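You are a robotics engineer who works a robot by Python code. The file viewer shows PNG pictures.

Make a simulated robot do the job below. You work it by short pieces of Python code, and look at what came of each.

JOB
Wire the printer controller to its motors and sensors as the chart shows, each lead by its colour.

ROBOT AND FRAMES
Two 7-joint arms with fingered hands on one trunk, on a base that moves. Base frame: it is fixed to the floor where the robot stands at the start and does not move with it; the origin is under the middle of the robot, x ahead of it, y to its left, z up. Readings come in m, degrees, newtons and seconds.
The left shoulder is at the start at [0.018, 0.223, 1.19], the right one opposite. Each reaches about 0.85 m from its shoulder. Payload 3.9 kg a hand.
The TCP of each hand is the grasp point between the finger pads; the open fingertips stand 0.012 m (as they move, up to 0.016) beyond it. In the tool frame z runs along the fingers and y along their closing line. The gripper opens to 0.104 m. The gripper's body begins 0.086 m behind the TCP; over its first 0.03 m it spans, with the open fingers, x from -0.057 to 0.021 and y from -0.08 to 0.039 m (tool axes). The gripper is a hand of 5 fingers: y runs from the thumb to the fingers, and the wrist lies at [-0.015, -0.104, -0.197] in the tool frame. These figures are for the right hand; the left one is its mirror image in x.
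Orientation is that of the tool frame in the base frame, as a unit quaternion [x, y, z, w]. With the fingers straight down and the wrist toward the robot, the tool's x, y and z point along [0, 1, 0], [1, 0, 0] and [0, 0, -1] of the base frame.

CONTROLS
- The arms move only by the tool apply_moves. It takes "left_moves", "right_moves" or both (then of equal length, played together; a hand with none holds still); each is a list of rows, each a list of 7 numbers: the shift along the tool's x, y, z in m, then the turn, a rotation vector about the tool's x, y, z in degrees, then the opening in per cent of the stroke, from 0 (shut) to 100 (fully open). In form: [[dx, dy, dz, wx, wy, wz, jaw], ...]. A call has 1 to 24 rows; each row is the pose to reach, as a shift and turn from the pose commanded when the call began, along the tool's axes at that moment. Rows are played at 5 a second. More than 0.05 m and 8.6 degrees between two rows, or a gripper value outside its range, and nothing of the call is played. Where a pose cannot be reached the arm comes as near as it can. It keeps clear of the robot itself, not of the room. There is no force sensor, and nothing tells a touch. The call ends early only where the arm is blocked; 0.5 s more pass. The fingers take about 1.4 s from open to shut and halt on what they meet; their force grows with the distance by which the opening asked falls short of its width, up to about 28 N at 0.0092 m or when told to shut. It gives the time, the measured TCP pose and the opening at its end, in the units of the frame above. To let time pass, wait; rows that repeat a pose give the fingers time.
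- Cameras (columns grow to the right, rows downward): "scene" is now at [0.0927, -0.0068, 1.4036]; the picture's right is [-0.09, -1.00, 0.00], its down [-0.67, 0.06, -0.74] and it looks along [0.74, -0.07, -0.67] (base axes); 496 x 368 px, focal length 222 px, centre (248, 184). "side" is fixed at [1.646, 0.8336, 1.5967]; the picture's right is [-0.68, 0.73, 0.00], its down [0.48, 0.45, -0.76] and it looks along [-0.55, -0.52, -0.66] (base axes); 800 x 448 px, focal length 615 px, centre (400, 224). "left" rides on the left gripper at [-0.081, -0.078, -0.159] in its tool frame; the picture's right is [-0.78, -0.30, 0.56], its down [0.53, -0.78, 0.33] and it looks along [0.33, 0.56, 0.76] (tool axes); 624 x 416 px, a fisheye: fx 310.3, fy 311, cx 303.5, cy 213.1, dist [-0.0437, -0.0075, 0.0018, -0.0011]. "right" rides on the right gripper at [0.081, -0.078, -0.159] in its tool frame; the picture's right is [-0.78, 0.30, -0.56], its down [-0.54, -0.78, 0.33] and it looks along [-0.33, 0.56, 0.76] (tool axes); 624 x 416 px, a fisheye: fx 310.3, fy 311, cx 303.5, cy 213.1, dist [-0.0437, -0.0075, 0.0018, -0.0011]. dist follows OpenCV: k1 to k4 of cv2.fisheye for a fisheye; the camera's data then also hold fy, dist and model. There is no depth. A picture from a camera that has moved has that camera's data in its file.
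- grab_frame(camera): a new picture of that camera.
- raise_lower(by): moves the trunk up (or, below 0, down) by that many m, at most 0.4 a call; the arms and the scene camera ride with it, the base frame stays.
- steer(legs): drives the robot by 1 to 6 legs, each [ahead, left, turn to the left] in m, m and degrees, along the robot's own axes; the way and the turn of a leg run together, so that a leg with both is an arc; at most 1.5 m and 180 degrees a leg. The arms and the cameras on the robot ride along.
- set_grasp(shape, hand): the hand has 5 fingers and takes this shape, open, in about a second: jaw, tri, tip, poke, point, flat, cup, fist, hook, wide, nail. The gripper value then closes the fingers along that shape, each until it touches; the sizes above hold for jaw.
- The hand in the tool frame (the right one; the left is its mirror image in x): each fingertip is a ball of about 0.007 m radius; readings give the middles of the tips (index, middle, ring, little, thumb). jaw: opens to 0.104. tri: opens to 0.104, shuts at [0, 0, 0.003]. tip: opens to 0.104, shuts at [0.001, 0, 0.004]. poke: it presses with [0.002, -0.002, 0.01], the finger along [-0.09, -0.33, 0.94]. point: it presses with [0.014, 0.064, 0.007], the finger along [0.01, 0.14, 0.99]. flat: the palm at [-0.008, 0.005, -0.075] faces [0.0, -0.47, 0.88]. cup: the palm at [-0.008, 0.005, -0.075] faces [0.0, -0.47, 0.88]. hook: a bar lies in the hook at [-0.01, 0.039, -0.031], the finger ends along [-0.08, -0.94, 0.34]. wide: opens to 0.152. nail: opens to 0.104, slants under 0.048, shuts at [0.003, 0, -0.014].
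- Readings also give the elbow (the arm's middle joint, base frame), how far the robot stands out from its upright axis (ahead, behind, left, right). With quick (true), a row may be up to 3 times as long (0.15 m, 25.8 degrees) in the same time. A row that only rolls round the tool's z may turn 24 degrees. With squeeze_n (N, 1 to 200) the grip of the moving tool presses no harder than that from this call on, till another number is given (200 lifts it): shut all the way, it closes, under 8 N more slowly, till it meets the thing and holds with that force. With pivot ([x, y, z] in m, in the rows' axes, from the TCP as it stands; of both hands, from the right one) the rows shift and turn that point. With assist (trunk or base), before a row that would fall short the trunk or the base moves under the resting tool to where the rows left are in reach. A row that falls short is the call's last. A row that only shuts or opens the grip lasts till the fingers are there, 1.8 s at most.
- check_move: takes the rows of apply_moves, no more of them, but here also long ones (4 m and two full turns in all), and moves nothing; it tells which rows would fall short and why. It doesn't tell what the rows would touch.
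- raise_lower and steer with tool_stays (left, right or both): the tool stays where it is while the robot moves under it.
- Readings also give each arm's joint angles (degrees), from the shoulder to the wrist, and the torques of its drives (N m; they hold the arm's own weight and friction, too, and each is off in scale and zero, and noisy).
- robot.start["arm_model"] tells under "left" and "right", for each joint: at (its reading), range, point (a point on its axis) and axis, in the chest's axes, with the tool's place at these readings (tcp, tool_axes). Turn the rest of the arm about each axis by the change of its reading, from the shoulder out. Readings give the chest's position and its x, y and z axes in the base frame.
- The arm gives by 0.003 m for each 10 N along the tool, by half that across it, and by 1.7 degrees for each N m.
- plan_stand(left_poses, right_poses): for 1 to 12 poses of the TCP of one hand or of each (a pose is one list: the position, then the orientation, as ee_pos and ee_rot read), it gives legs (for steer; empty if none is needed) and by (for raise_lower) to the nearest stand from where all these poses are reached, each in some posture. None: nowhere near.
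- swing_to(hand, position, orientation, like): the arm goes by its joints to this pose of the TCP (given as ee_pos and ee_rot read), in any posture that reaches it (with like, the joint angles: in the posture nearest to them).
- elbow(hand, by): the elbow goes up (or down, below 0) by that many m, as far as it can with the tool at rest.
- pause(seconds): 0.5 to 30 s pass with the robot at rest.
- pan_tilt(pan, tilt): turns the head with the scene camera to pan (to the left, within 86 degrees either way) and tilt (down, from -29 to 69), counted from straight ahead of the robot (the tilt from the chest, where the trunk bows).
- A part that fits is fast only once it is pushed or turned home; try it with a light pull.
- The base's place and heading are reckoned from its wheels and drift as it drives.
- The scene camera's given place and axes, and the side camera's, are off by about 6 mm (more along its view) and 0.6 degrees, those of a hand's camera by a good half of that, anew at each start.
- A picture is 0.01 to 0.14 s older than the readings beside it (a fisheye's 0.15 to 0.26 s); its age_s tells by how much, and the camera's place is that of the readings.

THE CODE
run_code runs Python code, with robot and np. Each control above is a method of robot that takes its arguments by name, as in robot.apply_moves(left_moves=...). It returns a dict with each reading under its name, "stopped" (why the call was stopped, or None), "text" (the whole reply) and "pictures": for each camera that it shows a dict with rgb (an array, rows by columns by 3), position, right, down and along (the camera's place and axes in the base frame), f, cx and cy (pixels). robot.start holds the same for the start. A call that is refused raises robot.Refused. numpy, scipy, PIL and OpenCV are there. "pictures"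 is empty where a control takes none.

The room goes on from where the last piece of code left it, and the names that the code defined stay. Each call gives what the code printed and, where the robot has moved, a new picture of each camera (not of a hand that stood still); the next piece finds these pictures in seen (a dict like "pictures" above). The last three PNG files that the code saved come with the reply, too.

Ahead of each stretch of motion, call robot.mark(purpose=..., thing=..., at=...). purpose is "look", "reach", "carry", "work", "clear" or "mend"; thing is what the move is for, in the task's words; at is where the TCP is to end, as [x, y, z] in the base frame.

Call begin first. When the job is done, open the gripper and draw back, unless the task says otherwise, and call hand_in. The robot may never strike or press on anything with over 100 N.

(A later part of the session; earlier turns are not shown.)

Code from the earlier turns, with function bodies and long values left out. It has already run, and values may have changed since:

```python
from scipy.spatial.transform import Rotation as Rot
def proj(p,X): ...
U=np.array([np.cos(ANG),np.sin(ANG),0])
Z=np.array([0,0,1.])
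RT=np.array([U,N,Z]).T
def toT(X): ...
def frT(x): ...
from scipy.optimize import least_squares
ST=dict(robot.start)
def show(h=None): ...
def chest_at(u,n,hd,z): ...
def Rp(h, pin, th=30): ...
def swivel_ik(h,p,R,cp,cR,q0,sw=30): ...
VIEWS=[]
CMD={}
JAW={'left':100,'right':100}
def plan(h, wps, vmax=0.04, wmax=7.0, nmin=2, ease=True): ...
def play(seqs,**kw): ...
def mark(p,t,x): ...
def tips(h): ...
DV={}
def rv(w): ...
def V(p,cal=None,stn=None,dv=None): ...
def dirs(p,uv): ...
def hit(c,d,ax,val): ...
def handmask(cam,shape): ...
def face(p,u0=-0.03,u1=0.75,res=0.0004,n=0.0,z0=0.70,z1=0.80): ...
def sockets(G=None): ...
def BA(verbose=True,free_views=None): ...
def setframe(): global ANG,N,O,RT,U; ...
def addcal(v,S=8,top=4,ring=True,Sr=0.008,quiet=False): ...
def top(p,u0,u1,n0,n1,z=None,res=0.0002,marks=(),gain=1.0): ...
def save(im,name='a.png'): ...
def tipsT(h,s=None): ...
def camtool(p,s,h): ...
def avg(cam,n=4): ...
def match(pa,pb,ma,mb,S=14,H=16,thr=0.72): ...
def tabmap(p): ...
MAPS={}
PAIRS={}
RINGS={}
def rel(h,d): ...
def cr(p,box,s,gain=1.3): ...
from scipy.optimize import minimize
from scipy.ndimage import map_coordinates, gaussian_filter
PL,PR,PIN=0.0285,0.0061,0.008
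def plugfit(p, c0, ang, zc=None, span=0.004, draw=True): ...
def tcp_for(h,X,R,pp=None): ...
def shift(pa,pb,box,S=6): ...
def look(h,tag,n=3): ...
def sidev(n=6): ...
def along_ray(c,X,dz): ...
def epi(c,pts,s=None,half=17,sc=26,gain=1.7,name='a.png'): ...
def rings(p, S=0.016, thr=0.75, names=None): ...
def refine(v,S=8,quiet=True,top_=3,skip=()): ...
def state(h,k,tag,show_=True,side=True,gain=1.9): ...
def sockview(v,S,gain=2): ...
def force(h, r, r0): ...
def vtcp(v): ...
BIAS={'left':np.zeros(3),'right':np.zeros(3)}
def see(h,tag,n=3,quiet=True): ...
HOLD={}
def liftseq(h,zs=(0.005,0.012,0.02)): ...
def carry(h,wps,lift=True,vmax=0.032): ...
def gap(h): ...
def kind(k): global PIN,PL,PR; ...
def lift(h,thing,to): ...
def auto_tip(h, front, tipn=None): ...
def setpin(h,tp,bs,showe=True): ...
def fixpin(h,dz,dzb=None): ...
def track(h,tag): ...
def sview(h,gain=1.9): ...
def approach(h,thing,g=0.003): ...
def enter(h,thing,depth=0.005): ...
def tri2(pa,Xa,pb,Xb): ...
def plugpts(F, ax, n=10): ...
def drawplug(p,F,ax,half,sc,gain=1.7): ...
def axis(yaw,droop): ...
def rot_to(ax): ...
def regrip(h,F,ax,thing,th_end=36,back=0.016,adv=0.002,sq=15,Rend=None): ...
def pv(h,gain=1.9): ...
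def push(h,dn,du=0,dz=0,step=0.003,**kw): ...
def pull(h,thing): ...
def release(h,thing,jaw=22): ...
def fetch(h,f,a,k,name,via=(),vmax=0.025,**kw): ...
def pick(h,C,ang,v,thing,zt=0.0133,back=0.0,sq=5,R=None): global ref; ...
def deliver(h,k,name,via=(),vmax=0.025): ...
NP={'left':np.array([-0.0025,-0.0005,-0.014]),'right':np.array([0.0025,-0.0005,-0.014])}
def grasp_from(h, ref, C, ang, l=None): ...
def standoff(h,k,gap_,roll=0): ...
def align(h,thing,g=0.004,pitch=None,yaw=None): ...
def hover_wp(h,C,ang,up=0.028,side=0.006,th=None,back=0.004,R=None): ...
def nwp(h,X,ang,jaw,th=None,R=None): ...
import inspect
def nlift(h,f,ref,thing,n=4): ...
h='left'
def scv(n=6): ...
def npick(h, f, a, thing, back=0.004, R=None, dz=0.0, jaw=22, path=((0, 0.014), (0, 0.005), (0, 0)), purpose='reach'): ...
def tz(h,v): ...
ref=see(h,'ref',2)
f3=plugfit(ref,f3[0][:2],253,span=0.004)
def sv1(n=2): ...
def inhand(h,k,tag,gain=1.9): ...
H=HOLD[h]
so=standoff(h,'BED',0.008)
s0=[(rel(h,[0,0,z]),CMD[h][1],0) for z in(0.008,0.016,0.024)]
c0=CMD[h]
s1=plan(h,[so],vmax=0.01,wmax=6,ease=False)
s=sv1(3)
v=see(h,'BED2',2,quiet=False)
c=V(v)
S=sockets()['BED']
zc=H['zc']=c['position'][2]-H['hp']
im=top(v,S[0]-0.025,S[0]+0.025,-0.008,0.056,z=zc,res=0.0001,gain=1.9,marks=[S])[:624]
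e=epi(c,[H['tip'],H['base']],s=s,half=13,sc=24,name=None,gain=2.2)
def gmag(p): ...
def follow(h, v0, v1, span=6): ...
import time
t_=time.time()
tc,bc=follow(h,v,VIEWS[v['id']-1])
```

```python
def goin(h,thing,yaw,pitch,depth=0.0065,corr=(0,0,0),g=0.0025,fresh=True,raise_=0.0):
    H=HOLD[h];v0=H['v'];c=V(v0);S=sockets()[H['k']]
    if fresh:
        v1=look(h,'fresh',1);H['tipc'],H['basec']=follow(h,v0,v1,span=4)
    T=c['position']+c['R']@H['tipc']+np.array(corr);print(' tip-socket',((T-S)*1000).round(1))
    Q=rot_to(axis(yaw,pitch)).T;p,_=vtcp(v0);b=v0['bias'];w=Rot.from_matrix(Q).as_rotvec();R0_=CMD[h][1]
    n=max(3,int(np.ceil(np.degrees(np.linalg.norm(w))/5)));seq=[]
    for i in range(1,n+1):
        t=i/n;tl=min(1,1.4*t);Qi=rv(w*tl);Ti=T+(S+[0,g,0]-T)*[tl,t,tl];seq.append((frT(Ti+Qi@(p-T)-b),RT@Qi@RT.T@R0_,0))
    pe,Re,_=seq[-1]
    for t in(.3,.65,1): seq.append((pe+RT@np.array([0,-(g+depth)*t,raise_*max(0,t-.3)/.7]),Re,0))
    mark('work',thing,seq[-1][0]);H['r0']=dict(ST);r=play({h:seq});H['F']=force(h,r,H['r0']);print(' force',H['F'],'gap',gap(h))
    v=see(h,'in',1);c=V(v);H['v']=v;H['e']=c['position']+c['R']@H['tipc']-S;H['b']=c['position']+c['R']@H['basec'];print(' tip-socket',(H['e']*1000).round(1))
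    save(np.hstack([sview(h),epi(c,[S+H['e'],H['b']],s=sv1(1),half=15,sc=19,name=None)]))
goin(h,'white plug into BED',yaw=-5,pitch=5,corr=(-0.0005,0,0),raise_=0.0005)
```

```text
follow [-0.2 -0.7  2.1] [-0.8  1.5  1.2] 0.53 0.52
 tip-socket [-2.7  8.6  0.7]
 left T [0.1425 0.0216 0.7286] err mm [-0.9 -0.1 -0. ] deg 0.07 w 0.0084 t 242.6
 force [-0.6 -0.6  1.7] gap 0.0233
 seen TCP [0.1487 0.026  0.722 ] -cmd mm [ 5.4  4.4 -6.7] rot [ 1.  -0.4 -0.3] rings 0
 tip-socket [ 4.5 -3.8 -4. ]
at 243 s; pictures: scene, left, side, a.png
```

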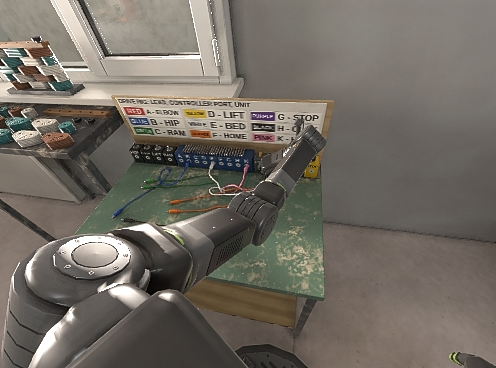

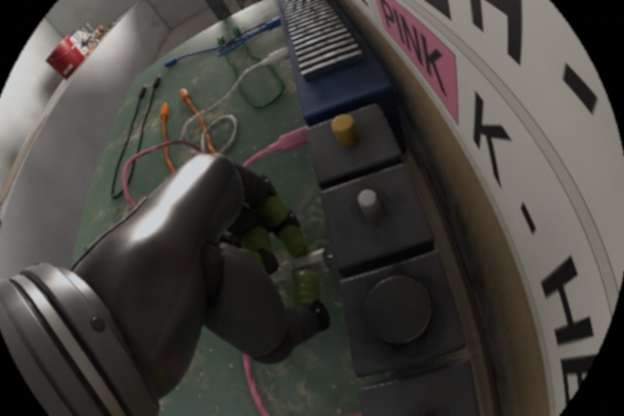

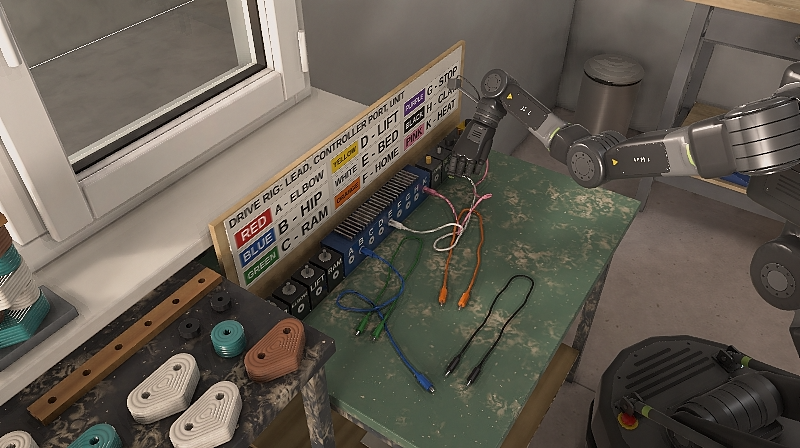

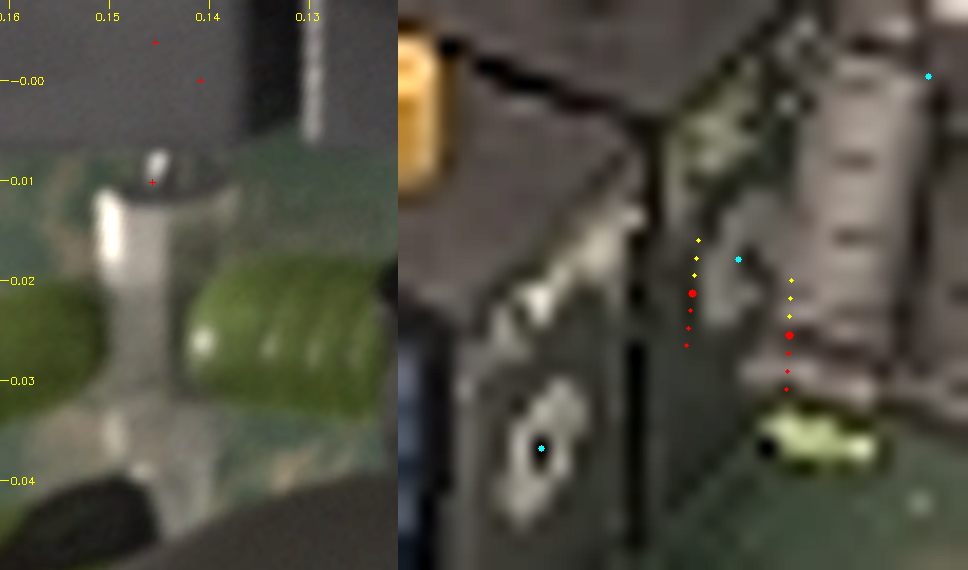

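```python
BOX=dict(ZB=0.7835,w=0.041,D=0.041)
def boxpts(B=None,names=('STOP','HEAT','CLAY','BED','HOME')):
    B=B or BOX;SK=sockets();P=[];Nn=[];K=[]
    for k in names:
        uc=SK[k][0]
        for sg in(-1,1):
            P.append([[uc+sg*B['w']/2,-t*B['D'],B['ZB']] for t in np.linspace(.12,.88,9)]);Nn.append([sg,0,0]);K.append((k,'u',sg))
        P.append([[uc+t*B['w'],0,B['ZB']] for t in np.linspace(-.38,.38,9)]);Nn.append([0,1,0]);K.append((k,'f',0))
        P.append([[uc+t*B['w'],-B['D'],B['ZB']] for t in np.linspace(-.38,.38,9)]);Nn.append([0,-1,0]);K.append((k,'b',0))
    return np.array(P),np.array(Nn,float),K
def edges(v,P,Nn,S=0.0025,c=None):
    c=c or V(v);g=np.log(gaussian_filter(v['rgb'].astype(np.float32),(0.5,0.5,0))+12);hm=handmask(v['cam'],v['rgb'].shape)>0;out={}
    ts=np.arange(-S,S+1e-6,0.0001)
    for i,(p,n_) in enumerate(zip(P,Nn)):
        q=proj(c,p[None]+ts[:,None,None]*n_)
        if ((p[4]-c['position'])@c['along']<0.03) or q.min()<3 or q[...,0].max()>620 or q[...,1].max()>412 or hm[q[...,1].astype(int),q[...,0].astype(int)].mean()<0.98: continue
        pr=np.stack([np.median(map_coordinates(g[...,k],[q[...,1],q[...,0]],order=1),1) for k in range(3)],1);d=np.linalg.norm(np.gradient(gaussian_filter(pr,(2,0)),axis=0),axis=1);j=d.argmax()
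        if 3<j<len(ts)-4 and d[j]>0.012: out[i]=(dirs(v,proj(c,p[[0,8]]+ts[j]*n_)),ts[j],d[j])
    return out
good=[x for x in VIEWS if x['cam']=='left' and len(RINGS.get(x['id'],{}))>=4 and V(x)['position'][0]<0.25 and V(x)['position'][1]<0.2];print([x['id'] for x in good])
P_,N_,K_=boxpts();obs=[(V(x),edges(x,P_,N_)) for x in good]
def res(b):
    P,Nn,_=boxpts(dict(zip(BOX,b)));o=[]
    for c,E in obs:
        for i,e in E.items(): X=hit(c,e[0],2,b[0]);o.append((X-P[i][4])@Nn[i]*1000)
    return np.concatenate(o)
s_=least_squares(res,list(BOX.values()),x_scale=.001,loss='soft_l1',f_scale=.3);print(s_.x,np.median(abs(res(s_.x))),len(res(s_.x)));BOX=dict(zip(BOX,s_.x))
P_,N_,K_=boxpts();tab={}
for x in good:
    for i,e in edges(x,P_,N_,S=0.002).items(): tab.setdefault(K_[i],[]).append(round(e[1]*1000,1))
for k in tab: print(k,np.median(tab[k]),np.std(tab[k]).round(2),len(tab[k]))
```

```text
[2, 4, 35, 36, 38, 39, 40, 41, 42, 43, 44, 46, 53, 55, 56, 57, 60, 62, 63, 64, 65, 66, 67, 89, 90, 91, 92, 93, 94, 95, 96, 97, 98]
[0.7815 0.0425 0.0419] 0.9590318924955626 262
('BED', 'u', -1) 0.6 1.06 4
('HOME', 'u', -1) 1.4 0.66 8
('STOP', 'u', 1) 0.8500000000000001 0.83 12
('STOP', 'b', 0) -1.6 0.0 1
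('HEAT', 'u', 1) -0.3 1.09 20
('HOME', 'b', 0) -0.65 0.59 10
('HEAT', 'u', -1) 0.4 1.15 6
('CLAY', 'u', -1) 1.05 0.46 12
('CLAY', 'u', 1) -1.35 0.8 14
('BED', 'u', 1) 0.2 0.9 13
('HOME', 'u', 1) -1.3 1.22 7
('STOP', 'f', 0) 0.4 0.0 1
('CLAY', 'f', 0) -1.1 0.94 4
('BED', 'b', 0) -1.6 0.81 6
('STOP', 'u', -1) -0.5 1.01 11
('CLAY', 'b', 0) 1.0 1.33 3
('HOME', 'f', 0) 0.85 0.65 2
('HEAT', 'f', 0) 1.5 0.0 1
at 243 s; pictures: none, as the robot has not moved
```

```python
vi=H['v'];DV[vi['id']]=np.zeros(6)
for k in [k for k in PAIRS if k[1]==vi['id']]: del PAIRS[k]
MAPS.pop(vi['id'],None)
P_,N_,K_=boxpts();mk=P_[:,[0,4,8]].reshape(-1,3)
save(np.vstack([top(x,0.06,0.22,-0.05,0.012,z=BOX['ZB'],res=0.0002,gain=1.8,marks=mk) for x in(vi,v,VIEWS[90],VIEWS[94])]),'b.png')
S=sockets()['BED'];save(np.hstack([top(vi,S[0]-0.02,S[0]+0.02,-0.008,0.05,z=S[2],res=0.0001,gain=2.4,marks=[S,S+[0,0.01,0],S+[0,0.0285,0]])[:570,:398],cr(dict(rgb=seen['left']['rgb']),(255,205,369,319),5,2.4)]),'a.png');print(vtcp(vi)[0],V(vi)['position'],ST['left_fingertips'])
```

```text
[0.1424 0.0206 0.7274] [ 0.0726 -0.032   0.8944] [[-0.0039, 0.0101, -0.0134], [0.0091, -0.0028, -0.0536], [0.0251, -0.005, -0.0607], [0.0363, -0.0067, -0.0672], [-0.0021, -0.013, -0.0161]]
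at 243 s; pictures: b.png, a.png
```

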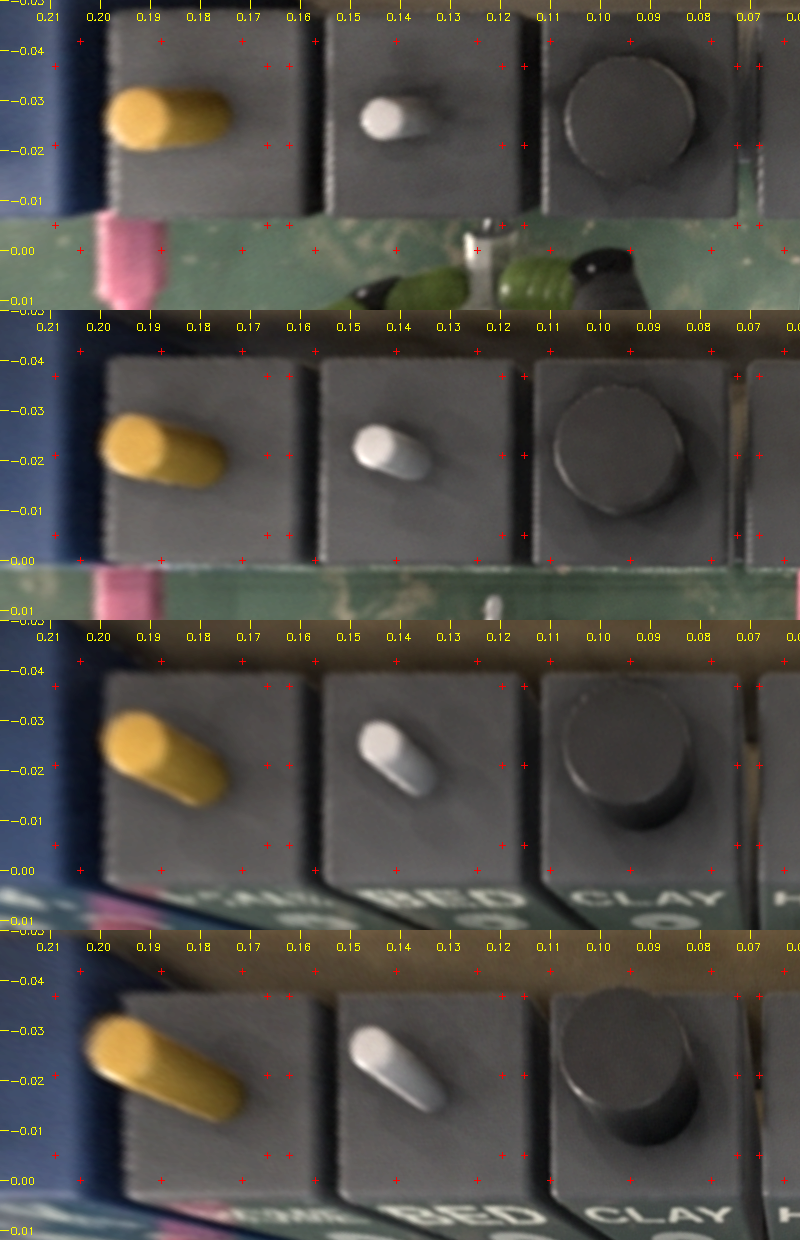

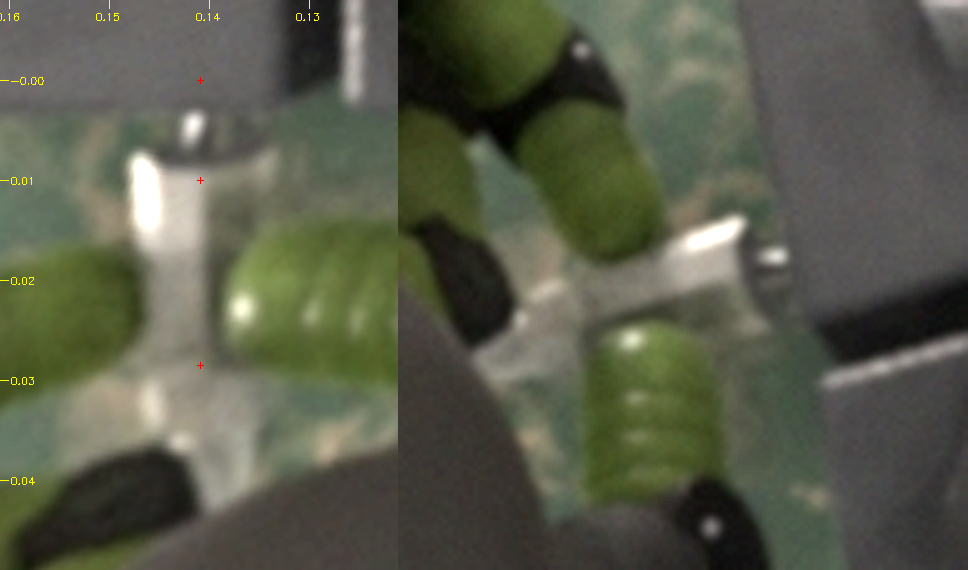

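```python
def pivot(h,dlean,dn=0.0,dz=0.0,du=0.0,n=3,dyaw=0,**kw):
    # lean the hand back about the line through the two tips, moving that line by -dn along the socket axis
    p0,R0_=CMD[h];t_=np.array(ST[h+'_fingertips']);g=(t_[0]+t_[4])/2;G=p0+R0_@g;y=R0_[:,1];sg=1 if h=='right' else -1;seq=[]
    y=y*np.sign(y@U)
    for i in range(1,n+1):
        t=i/n;R=rv(Z*np.radians(dyaw)*t)@rv(-y*np.radians(dlean)*t)@R0_;seq.append((G+RT@np.array([du,-dn,dz])*t-R@g,R,0))
    print(' lean',np.degrees(np.arccos(-R0_[2,2])).round(1),'->',np.degrees(np.arccos(-seq[-1][1][2,2])).round(1))
    return seq
seq=pivot(h,9,dn=0.0045,dyaw=-3);assert seq[-1][1][2,2]>CMD[h][1][2,2]
mark('work','white plug into BED',seq[-1][0]);r=play({h:seq});H['F']=force(h,r,H['r0']);print(H['F'],gap(h))
vi=look(h,'in2',1);H['v']=vi
save(np.hstack([pv(h,2.4),top(vi,0.08,0.2,-0.05,0.064,z=0.7725,res=0.0002,gain=1.8,marks=[[0.141+i*0.021,0,0] for i in(-1,1)])[:570]]),'a.png')
```

```text
lean 13.1 -> 22.0
 left T [0.1433 0.0161 0.7296] err mm [-0.3  1.3  0.7] deg 0.36 w 0.0083 t 243.6
[-0.1 -0.8  0.8] 0.0233
at 244 s; pictures: scene, left, side, a.png
```

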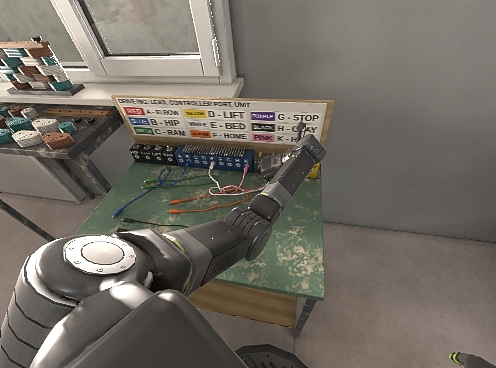

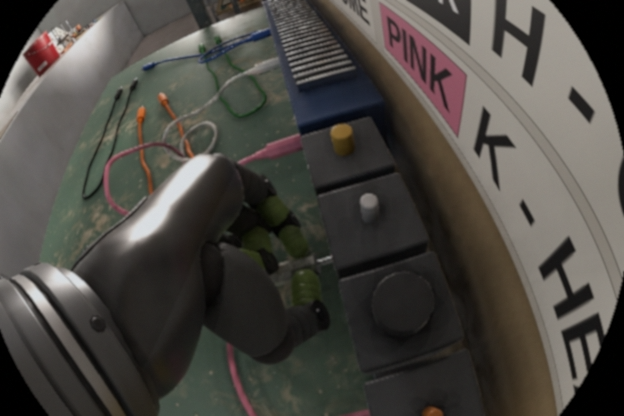

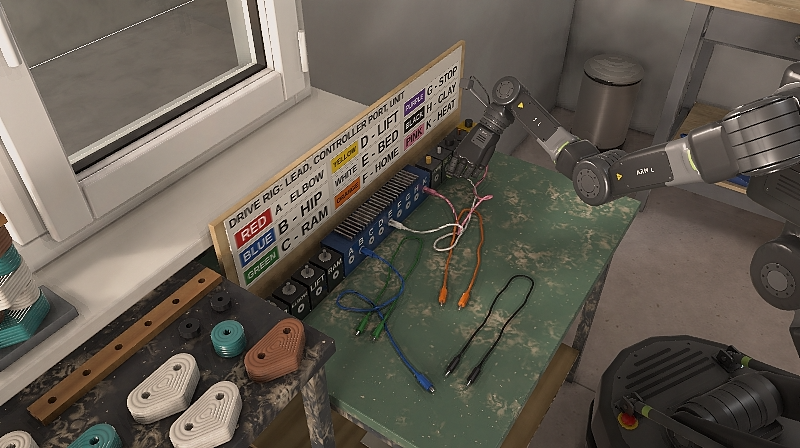

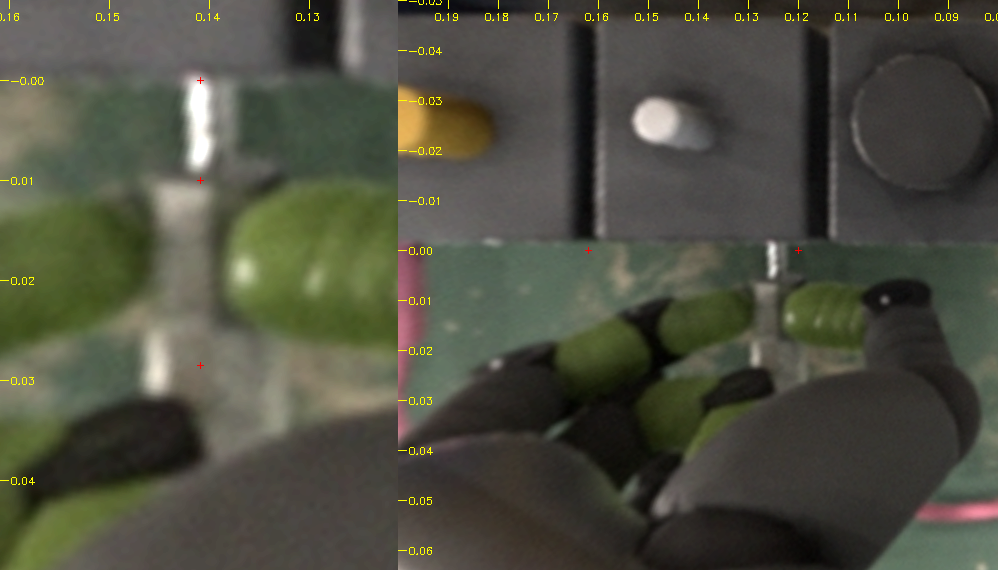

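```python
R=CMD[h][1];mark('work','white plug into BED',rel(h,[0,-0.006,0.002]))
r=play({h:[(rel(h,[0,0.0003,0.0015]),R,0),(rel(h,[0,-0.0025,0.002]),R,0),(rel(h,[0,-0.006,0.002]),R,0)]},squeeze_n=14);H['F']=force(h,r,H['r0']);print(H['F'],gap(h),ST['left_fingertips'][0],ST['left_fingertips'][4])
vi=look(h,'in3',1);H['v']=vi
save(np.hstack([pv(h,2.4),top(vi,0.08,0.2,-0.05,0.064,z=0.7725,res=0.0002,gain=1.8,marks=[[0.141+i*0.021,0,0] for i in(-1,1)])[:570]]),'a.png')
```

```text
left T [0.1428 0.0094 0.7295] err mm [-0.8  0.6 -1.4] deg 0.36 w 0.007 t 244.8
[ 0.4 -3.   1.4] 0.0221 [-0.0039, 0.0101, -0.0134] [-0.0033, -0.012, -0.0147]
at 245 s; pictures: scene, left, side, a.png
```

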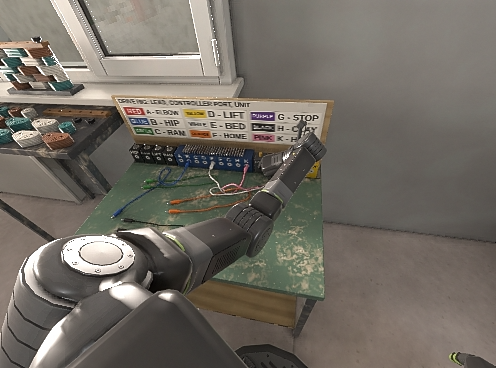

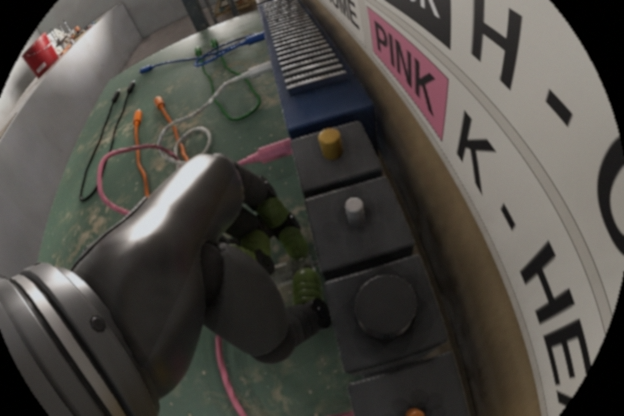

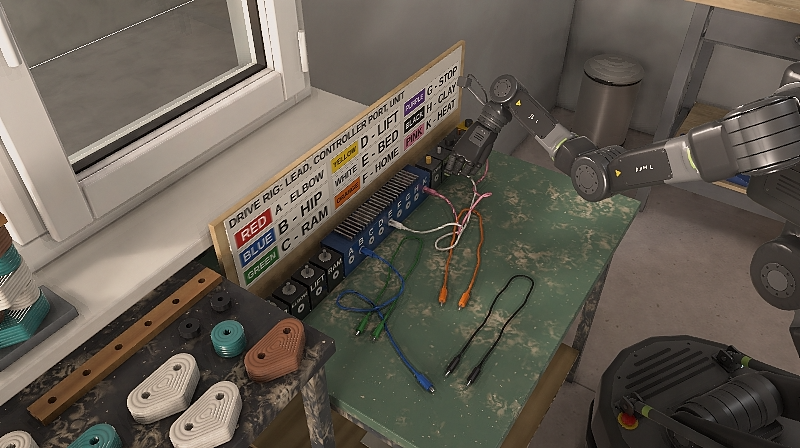

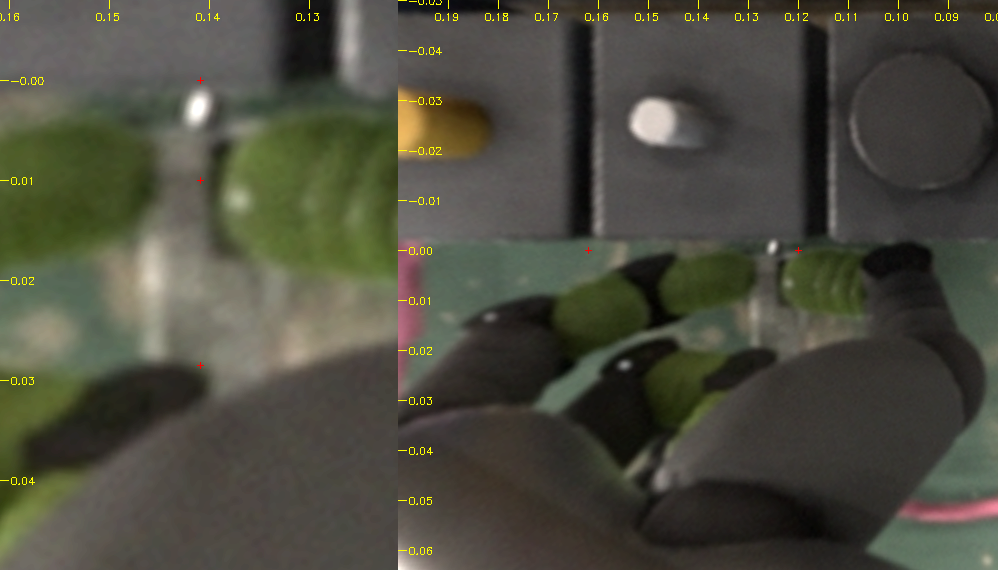

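```python
R=Rp(h,271,32);X=sockets()['BED']+[0,0.0275,-0.002];w1=(frT(X-BIAS[h])-R@NP[h],R,22);mark('mend','white plug in BED',w1[0])
s0=[(rel(h,[0,0.001,-0.0005]),CMD[h][1],20)];c0=CMD[h];CMD[h]=s0[0][:2];JAW[h]=20;s1=plan(h,[w1],vmax=0.008,wmax=5,ease=False);CMD[h]=c0
r=play({h:s0+s1});v=see(h,'regrip',2,quiet=False);H['v']=v;tz(h,v)
S=sockets()['BED'];save(np.hstack([pv(h,2.2),epi(V(v),[S+[0,0.0065,0],S+[0,0.035,0]],s=sv1(2),half=15,sc=19,name=None)]))
```

```text
left T [0.1415 0.022  0.7242] err mm [-1.5  0.1  0.2] deg 0.37 w 0.025 t 246.7
  dv [-2.8 -1.9 -1.7 -6.3  3.6  0.4] tab [31, 29, 29] {'CLAY': (0.94, [0.1, -0.0]), 'HOME': (0.93, [-0.1, -0.7]), 'H': (0.95, [-0.0, 0.4])}
 seen TCP [0.1419 0.0223 0.7243] -cmd mm [-1.1  0.4  0.3] rot [-0.1  0.3 -0.4] rings 3
 tips z [38.  38.9] gap 0.0407 [-0.0016, 0.0191, -0.0139] [-0.0017, -0.0216, -0.0147]
at 247 s; pictures: scene, left, side, a.png
```

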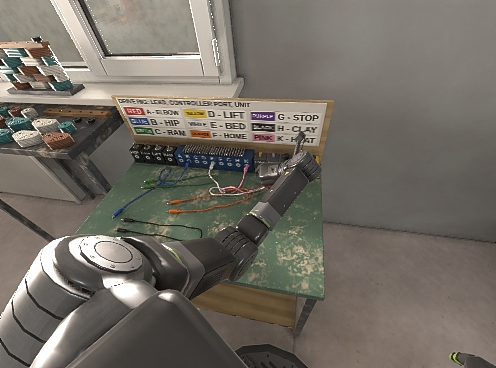

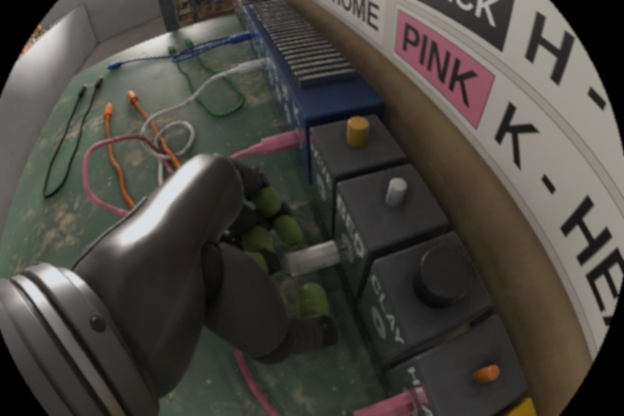

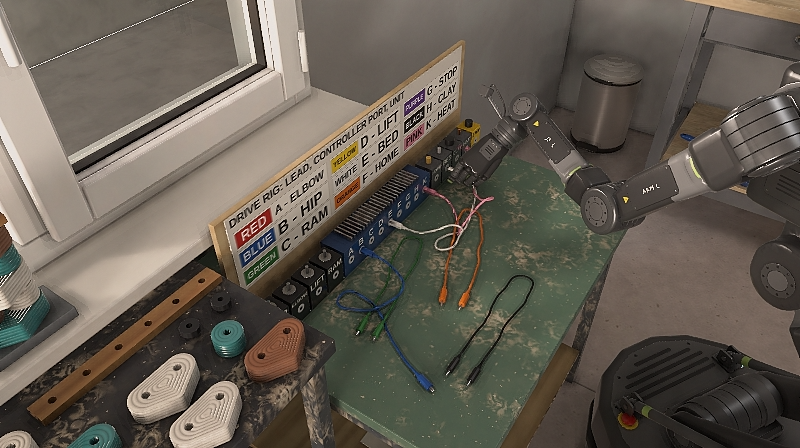

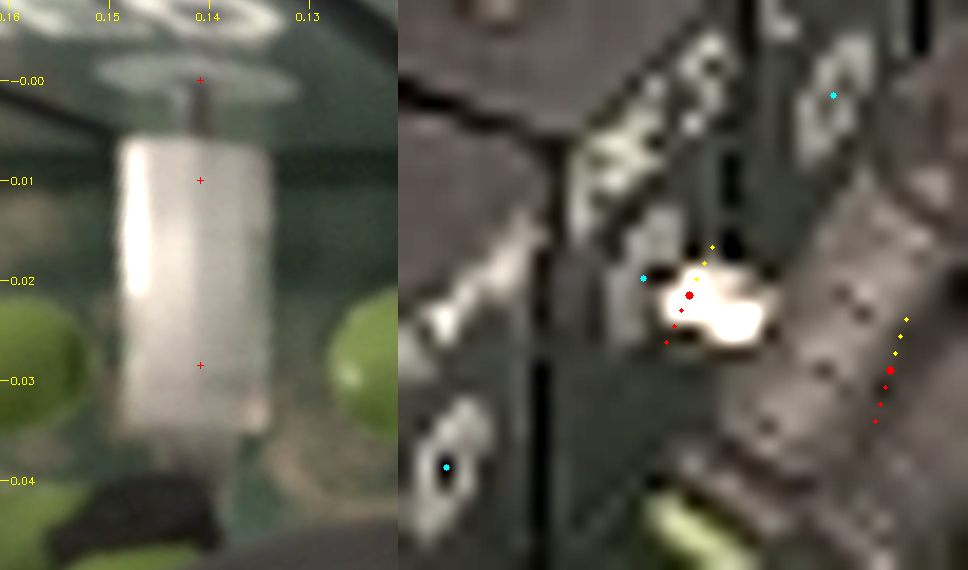

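```python
mark('work','press white plug home in BED',rel(h,[0,-0.016,0]));r=play({h:[(rel(h,[0,-0.0005,0]),CMD[h][1],0),(rel(h,[0,-0.0005,0]),CMD[h][1],0)]},squeeze_n=22);H['r0']=r;print(gap(h))
def push(h,dn,du=0,dz=0,step=0.003,ref=False,**kw):
    H=HOLD[h];R=CMD[h][1];n=max(1,int(np.ceil(abs(dn)/step)));d=np.array([du,-dn,dz])
    r=play({h:[(rel(h,d*(i+1)/n),R,0) for i in range(n)]},**kw);H['F']=force(h,r,H['r0']);print(' force',H['F'],'gap',gap(h),r[h+'_fingertips'][0],r[h+'_fingertips'][4]);H['v']=see(h,'push',1);return pv(h)
i1=push(h,0.0155,dz=0.0005,step=0.004);save(i1)
```

```text
left T [0.142  0.022  0.7241] err mm [-1.   0.6  0.1] deg 0.29 w 0.0081 t 248.5
0.0224
 left T [0.1419 0.0122 0.7234] err mm [-1.   6.4 -1.1] deg 0.23 w 0.0081 t 249.7
 force [ -1.3 -15.3  -0.6] gap 0.0214 [-0.0037, 0.0103, -0.0138] [-0.0004, -0.0107, -0.0166]
 seen TCP [0.1429 0.0158 0.7244] -cmd mm [-0.1 10.  -0.1] rot [0.3 0.4 0.4] rings 0
at 250 s; pictures: scene, left, side, a.png
```

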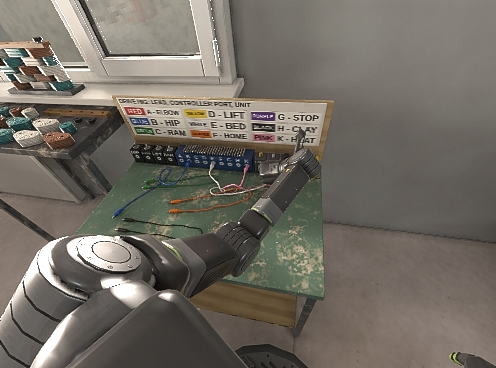

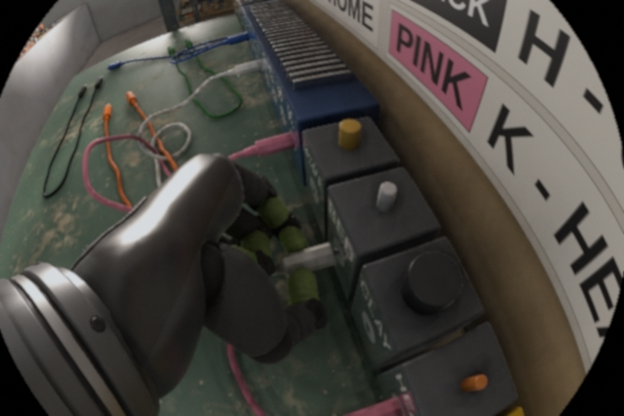

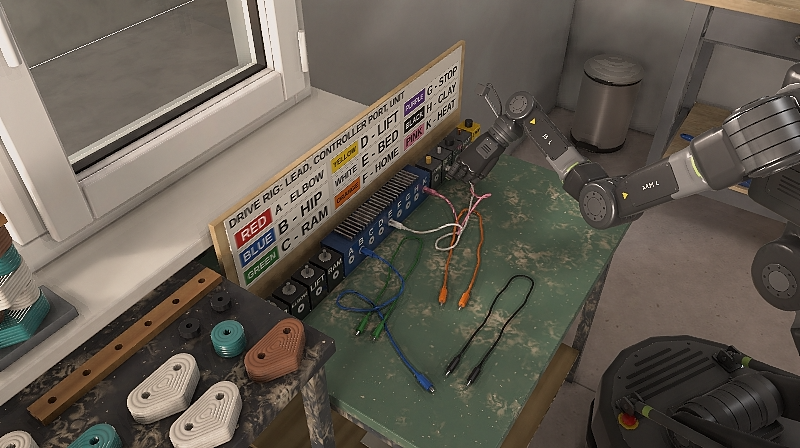

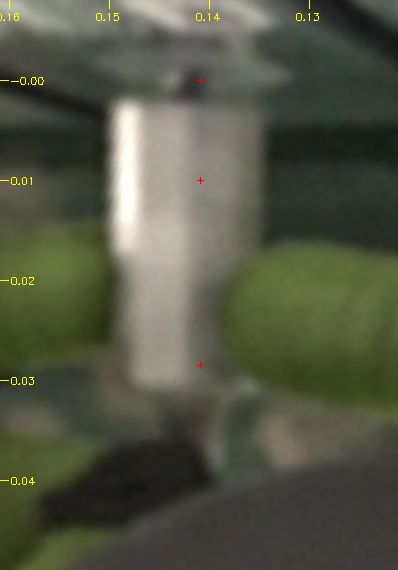

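```python
i1=push(h,0.004,dz=0.0003);save(np.hstack([i1,cr(H['v'],(265,205,379,319),5,2.0)]))
```

```text
left T [0.1418 0.0109 0.7237] err mm [-1.2  9.1 -1.1] deg 0.28 w 0.0085 t 250.4
 force [ -1.4 -22.1   0.4] gap 0.0216 [-0.0037, 0.0103, -0.0138] [-0.0005, -0.0106, -0.0182]
 seen TCP [0.1422 0.0114 0.7256] -cmd mm [-0.8  9.6  0.8] rot [0.2 0.6 0.3] rings 0
at 250 s; pictures: scene, side, a.png
```

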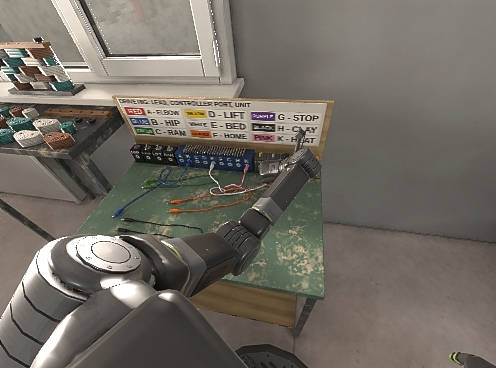

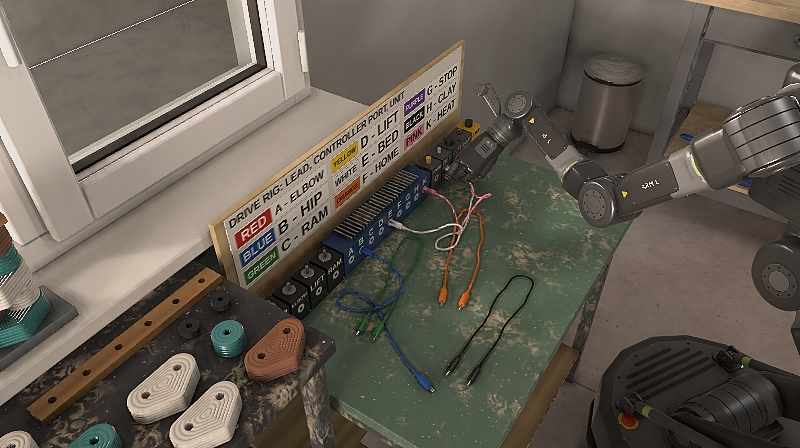

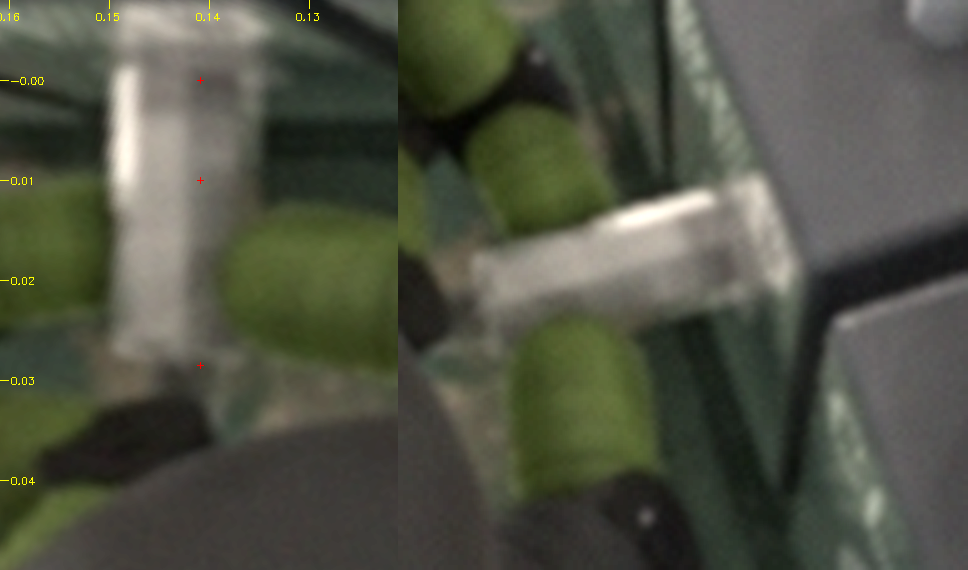

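```python
def pull(h,thing):
    H=HOLD[h];R=CMD[h][1];x=-H['F'][1]/1900+0.002;lat=-H['F']/1650*[0.6,0,0.6];mark('work','light pull on '+thing,rel(h,[0,x,0]))
    r=play({h:[(rel(h,(lat+[0,x,0])*t),R,0) for t in(.45,.8,1)]});print(' pull force',force(h,r,H['r0']),'gap',gap(h));H['v']=see(h,'pull',1);return pv(h)
i2=pull(h,'white plug in BED');save(np.hstack([i1,i2]));show()
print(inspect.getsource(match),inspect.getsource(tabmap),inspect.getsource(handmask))
```

```text
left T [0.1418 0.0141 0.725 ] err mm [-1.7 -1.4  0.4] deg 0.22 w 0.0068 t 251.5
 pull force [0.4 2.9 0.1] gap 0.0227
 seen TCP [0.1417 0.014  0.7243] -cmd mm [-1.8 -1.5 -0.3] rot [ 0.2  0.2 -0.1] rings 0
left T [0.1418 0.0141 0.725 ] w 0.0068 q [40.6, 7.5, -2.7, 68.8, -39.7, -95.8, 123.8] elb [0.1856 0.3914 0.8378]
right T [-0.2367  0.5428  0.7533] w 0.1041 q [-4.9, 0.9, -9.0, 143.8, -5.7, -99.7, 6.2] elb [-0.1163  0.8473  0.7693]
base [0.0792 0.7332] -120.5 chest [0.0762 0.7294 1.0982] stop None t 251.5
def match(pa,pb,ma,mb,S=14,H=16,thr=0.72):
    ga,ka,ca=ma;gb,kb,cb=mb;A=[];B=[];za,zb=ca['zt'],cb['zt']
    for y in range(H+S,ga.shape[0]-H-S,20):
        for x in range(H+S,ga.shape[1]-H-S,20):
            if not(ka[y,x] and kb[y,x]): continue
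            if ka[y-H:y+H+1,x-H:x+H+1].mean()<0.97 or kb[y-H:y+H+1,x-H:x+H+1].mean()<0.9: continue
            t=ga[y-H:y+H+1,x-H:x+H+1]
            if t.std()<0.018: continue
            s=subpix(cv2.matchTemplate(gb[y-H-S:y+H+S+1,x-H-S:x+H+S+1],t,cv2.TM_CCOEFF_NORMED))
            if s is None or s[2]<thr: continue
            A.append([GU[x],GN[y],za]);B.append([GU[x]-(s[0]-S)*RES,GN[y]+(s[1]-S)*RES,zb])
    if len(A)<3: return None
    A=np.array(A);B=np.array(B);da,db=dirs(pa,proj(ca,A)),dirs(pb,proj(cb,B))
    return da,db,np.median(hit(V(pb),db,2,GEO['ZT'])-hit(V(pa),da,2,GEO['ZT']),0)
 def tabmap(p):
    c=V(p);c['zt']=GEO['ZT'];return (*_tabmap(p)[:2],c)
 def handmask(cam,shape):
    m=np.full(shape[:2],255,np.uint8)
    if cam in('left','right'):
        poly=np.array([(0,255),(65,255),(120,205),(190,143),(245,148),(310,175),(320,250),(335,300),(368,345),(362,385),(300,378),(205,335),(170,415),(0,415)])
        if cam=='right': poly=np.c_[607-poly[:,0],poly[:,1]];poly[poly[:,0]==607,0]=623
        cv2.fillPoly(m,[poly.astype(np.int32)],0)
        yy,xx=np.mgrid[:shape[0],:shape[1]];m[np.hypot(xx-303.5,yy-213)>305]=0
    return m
at 252 s; pictures: scene, left, side, a.png
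```

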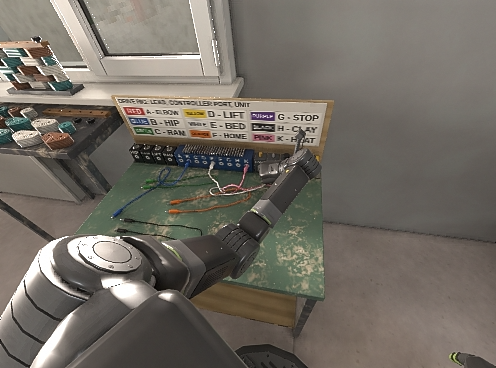

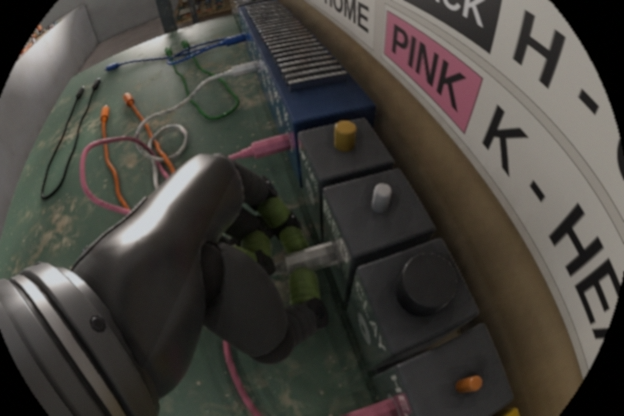

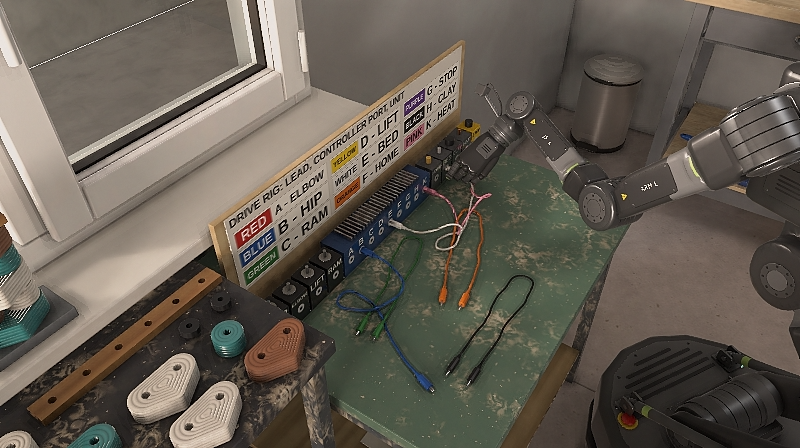

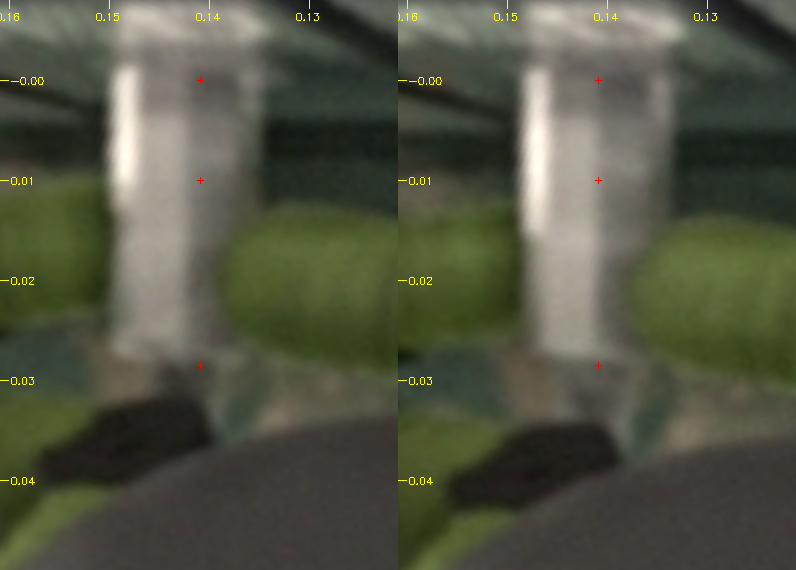

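```python
THN=26
def Rins(h,lean,roll=0,yaw=0): return RT@rv([0,np.radians(roll),0])@RT.T@Rp(h,-90+yaw,lean)
def test2(h,st,jobs,q0=None):
    cp,cR=chest_at(*st);print(h,st)
    for nm,x,R in jobs:
        q,e,er,pts=swivel_ik(h,frT(x)-R@NP[h],R,cp,cR,q0 if q0 is not None else ([10,20,0,110,0,-70,40] if h=='left' else [19,23,-9,110,18,-85,16]))
        print('  %-7s'%nm,q.round(0),round(e,4),round(er,1),'el',toT(pts[3]).round(2),'wr',toT(pts[5]).round(2))
SK=sockets();g_=[0,0.02,0];z_=0.705
jobs=[('blue',[0.653,0.26,z_],Rp('right',73,THN)),('HIP',SK['HIP']+g_,Rins('right',THN,-40)),('green',[0.61,0.10,z_],Rp('right',10,THN)),('C',SK['C']+g_,Rins('right',THN,-27)),('RAM',SK['RAM']+g_,Rins('right',THN)),
('orange',[0.46,0.2,z_],Rp('right',5,THN)),('F',SK['F']+g_,Rins('right',THN,-27)),('HOME',SK['HOME']+g_,Rins('right',THN,-10)),('black',[0.59,0.3,z_],Rp('right',0,THN)),('H',SK['H']+g_,Rins('right',THN,12)),('CLAY',SK['CLAY']+g_,Rins('right',THN,-15))]
for st in((0.62,0.735,-60,1.10),(0.60,0.735,-70,1.10),(0.68,0.735,-60,1.10)): test2('right',st,jobs)
test2('left',(0.079,0.7335,-120.5,1.1),[('p%d'%a_,[0.17,0.37,0.88],Rp('left',a_,20)) for a_ in(150,180,210)])
```

```text
right (0.62, 0.735, -60, 1.1)
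  blue    [ 17.  25.  -5.  88.  67. -84. -28.] 0.0 0.0 el [0.37 0.45 0.82] wr [0.53 0.2  0.86]
  HIP     [ 51.  14. -26.  54.  15. -82. 148.] 0.0 0.0 el [0.5  0.35 0.91] wr [0.69 0.12 0.93]
  green   [ 17.  26.  -1.  86.  35. -58.  27.] 0.0 0.0 el [0.36 0.45 0.82] wr [0.5  0.19 0.86]
  C       [ 29.  32.  -0.  76.  10. -91. 124.] 0.0 0.0 el [0.36 0.39 0.86] wr [0.46 0.12 0.93]
  RAM     [ 47.  16. -24.  55. -16. -99. 132.] 0.0 0.0 el [0.48 0.36 0.89] wr [0.66 0.12 0.9 ]
  orange  [-11.  20.  28. 109.  43. -65.  14.] 0.0 0.0 el [0.31 0.59 0.8 ] wr [0.36 0.3  0.86]
  F       [ 23.  37.  12.  75.  13. -87. 113.] 0.0 0.0 el [0.32 0.41 0.86] wr [0.36 0.12 0.93]
  HOME    [ 19.  42.  22.  65.   1. -77.  99.] 0.0 0.0 el [0.29 0.42 0.88] wr [0.26 0.12 0.91]
  black   [-18.  21.  -2. 127.   9. -62.  55.] 0.0 0.0 el [0.29 0.62 0.81] wr [0.49 0.4  0.86]
  H       [ 24.  32.   6.  69. -26. -85. 109.] 0.0 0.0 el [0.34 0.41 0.85] wr [0.41 0.12 0.87]
  CLAY    [ 22.  50.  28.  47.  11. -66.  87.] 0.0 0.0 el [0.26 0.4  0.92] wr [0.15 0.12 0.92]
right (0.6, 0.735, -70, 1.1)
  blue    [ 30.  19. -21.  77.  67. -81. -29.] 0.0 0.0 el [0.36 0.45 0.83] wr [0.53 0.2  0.86]
  HIP     [ 67.  -3. -33.  21.  16. -67. 145.] 0.0 0.0 el [0.53 0.37 0.98] wr [0.69 0.12 0.93]
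  green   [ 30.  21. -18.  76.  34. -55.  28.] 0.0 0.0 el [0.35 0.45 0.84] wr [0.5  0.19 0.86]
  C       [ 43.  23. -17.  64.   9. -87. 126.] 0.0 0.0 el [0.35 0.4  0.89] wr [0.46 0.12 0.93]
  RAM     [ 62.  -0. -33.  26. -16. -87. 137.] 0.0 0.0 el [0.51 0.37 0.95] wr [0.66 0.12 0.9 ]
  orange  [  0.  24.   8. 104.  39. -63.  20.] 0.0 0.0 el [0.27 0.58 0.8 ] wr [0.36 0.3  0.86]
  F       [ 38.  30.  -7.  65.  12. -84. 116.] 0.0 0.0 el [0.31 0.41 0.88] wr [0.36 0.12 0.93]
  HOME    [ 36.  36.   1.  57.  -1. -76. 103.] 0.0 0.0 el [0.27 0.42 0.89] wr [0.26 0.12 0.91]
  black   [ -3.  25. -20. 120.   7. -64.  60.] 0.0 0.0 el [0.27 0.6  0.8 ] wr [0.49 0.4  0.86]
  H       [ 39.  25. -12.  57. -27. -84. 114.] 0.0 0.0 el [0.33 0.41 0.87] wr [0.41 0.12 0.87]
  CLAY    [ 41.  44.   5.  40.   9. -65.  91.] 0.0 0.0 el [0.24 0.41 0.93] wr [0.15 0.12 0.92]
right (0.68, 0.735, -60, 1.1)
  blue    [ 12.  27.   4.  90.  69. -90. -33.] 0.0 0.0 el [0.4  0.47 0.82] wr [0.53 0.2  0.86]
  HIP     [ 44.  20. -20.  64.  16. -85. 144.] 0.0 0.0 el [0.52 0.36 0.89] wr [0.69 0.12 0.93]
  green   [ 12.  28.   8.  87.  41. -60.  18.] 0.0 0.0 el [0.39 0.47 0.82] wr [0.5  0.19 0.86]
  C       [ 25.  35.   7.  76.  12. -88. 117.] 0.0 0.0 el [0.39 0.4  0.86] wr [0.46 0.12 0.93]
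  RAM     [ 40.  22. -18.  63. -17. -99. 127.] 0.0 0.0 el [0.5  0.37 0.87] wr [0.66 0.12 0.9 ]
  orange  [-12.  20.  38. 105.  50. -68.   3.] 0.0 0.0 el [0.36 0.59 0.8 ] wr [0.36 0.3  0.86]
  F       [ 20.  40.  19.  71.  16. -83. 106.] 0.0 0.0 el [0.36 0.41 0.87] wr [0.36 0.12 0.93]
  HOME    [ 20.  46.  26.  56.   4. -70.  93.] 0.0 0.0 el [0.33 0.41 0.89] wr [0.26 0.12 0.91]
  black   [-25.  14.  14. 128.  21. -60.  37.] 0.0 0.0 el [0.36 0.67 0.81] wr [0.49 0.4  0.86]
  H       [ 21.  35.  13.  67. -25. -78. 105.] 0.0 0.0 el [0.38 0.42 0.86] wr [0.41 0.12 0.87]
  CLAY    [ 34.  58.  20.  24.  16. -54.  78.] 0.0 0.0 el [0.31 0.37 0.97] wr [0.15 0.12 0.92]
left (0.079, 0.7335, -120.5, 1.1)
  p150    [  -6.   25.   34.  144.   63. -106.   21.] 0.0187 5.8 el [0.4  0.55 0.81] wr [0.3  0.38 1.04]
  p180    [   1.   26.   24.  144.   45. -114.   47.] 0.0485 14.2 el [0.38 0.51 0.81] wr [0.26 0.38 1.05]
  p210    [  12.  -22.   -2.  144.  -59. -115.   26.] 0.0506 14.6 el [0.12 0.6  0.8 ] wr [0.11 0.43 1.05]
at 252 s; pictures: none, as the robot has not moved
```

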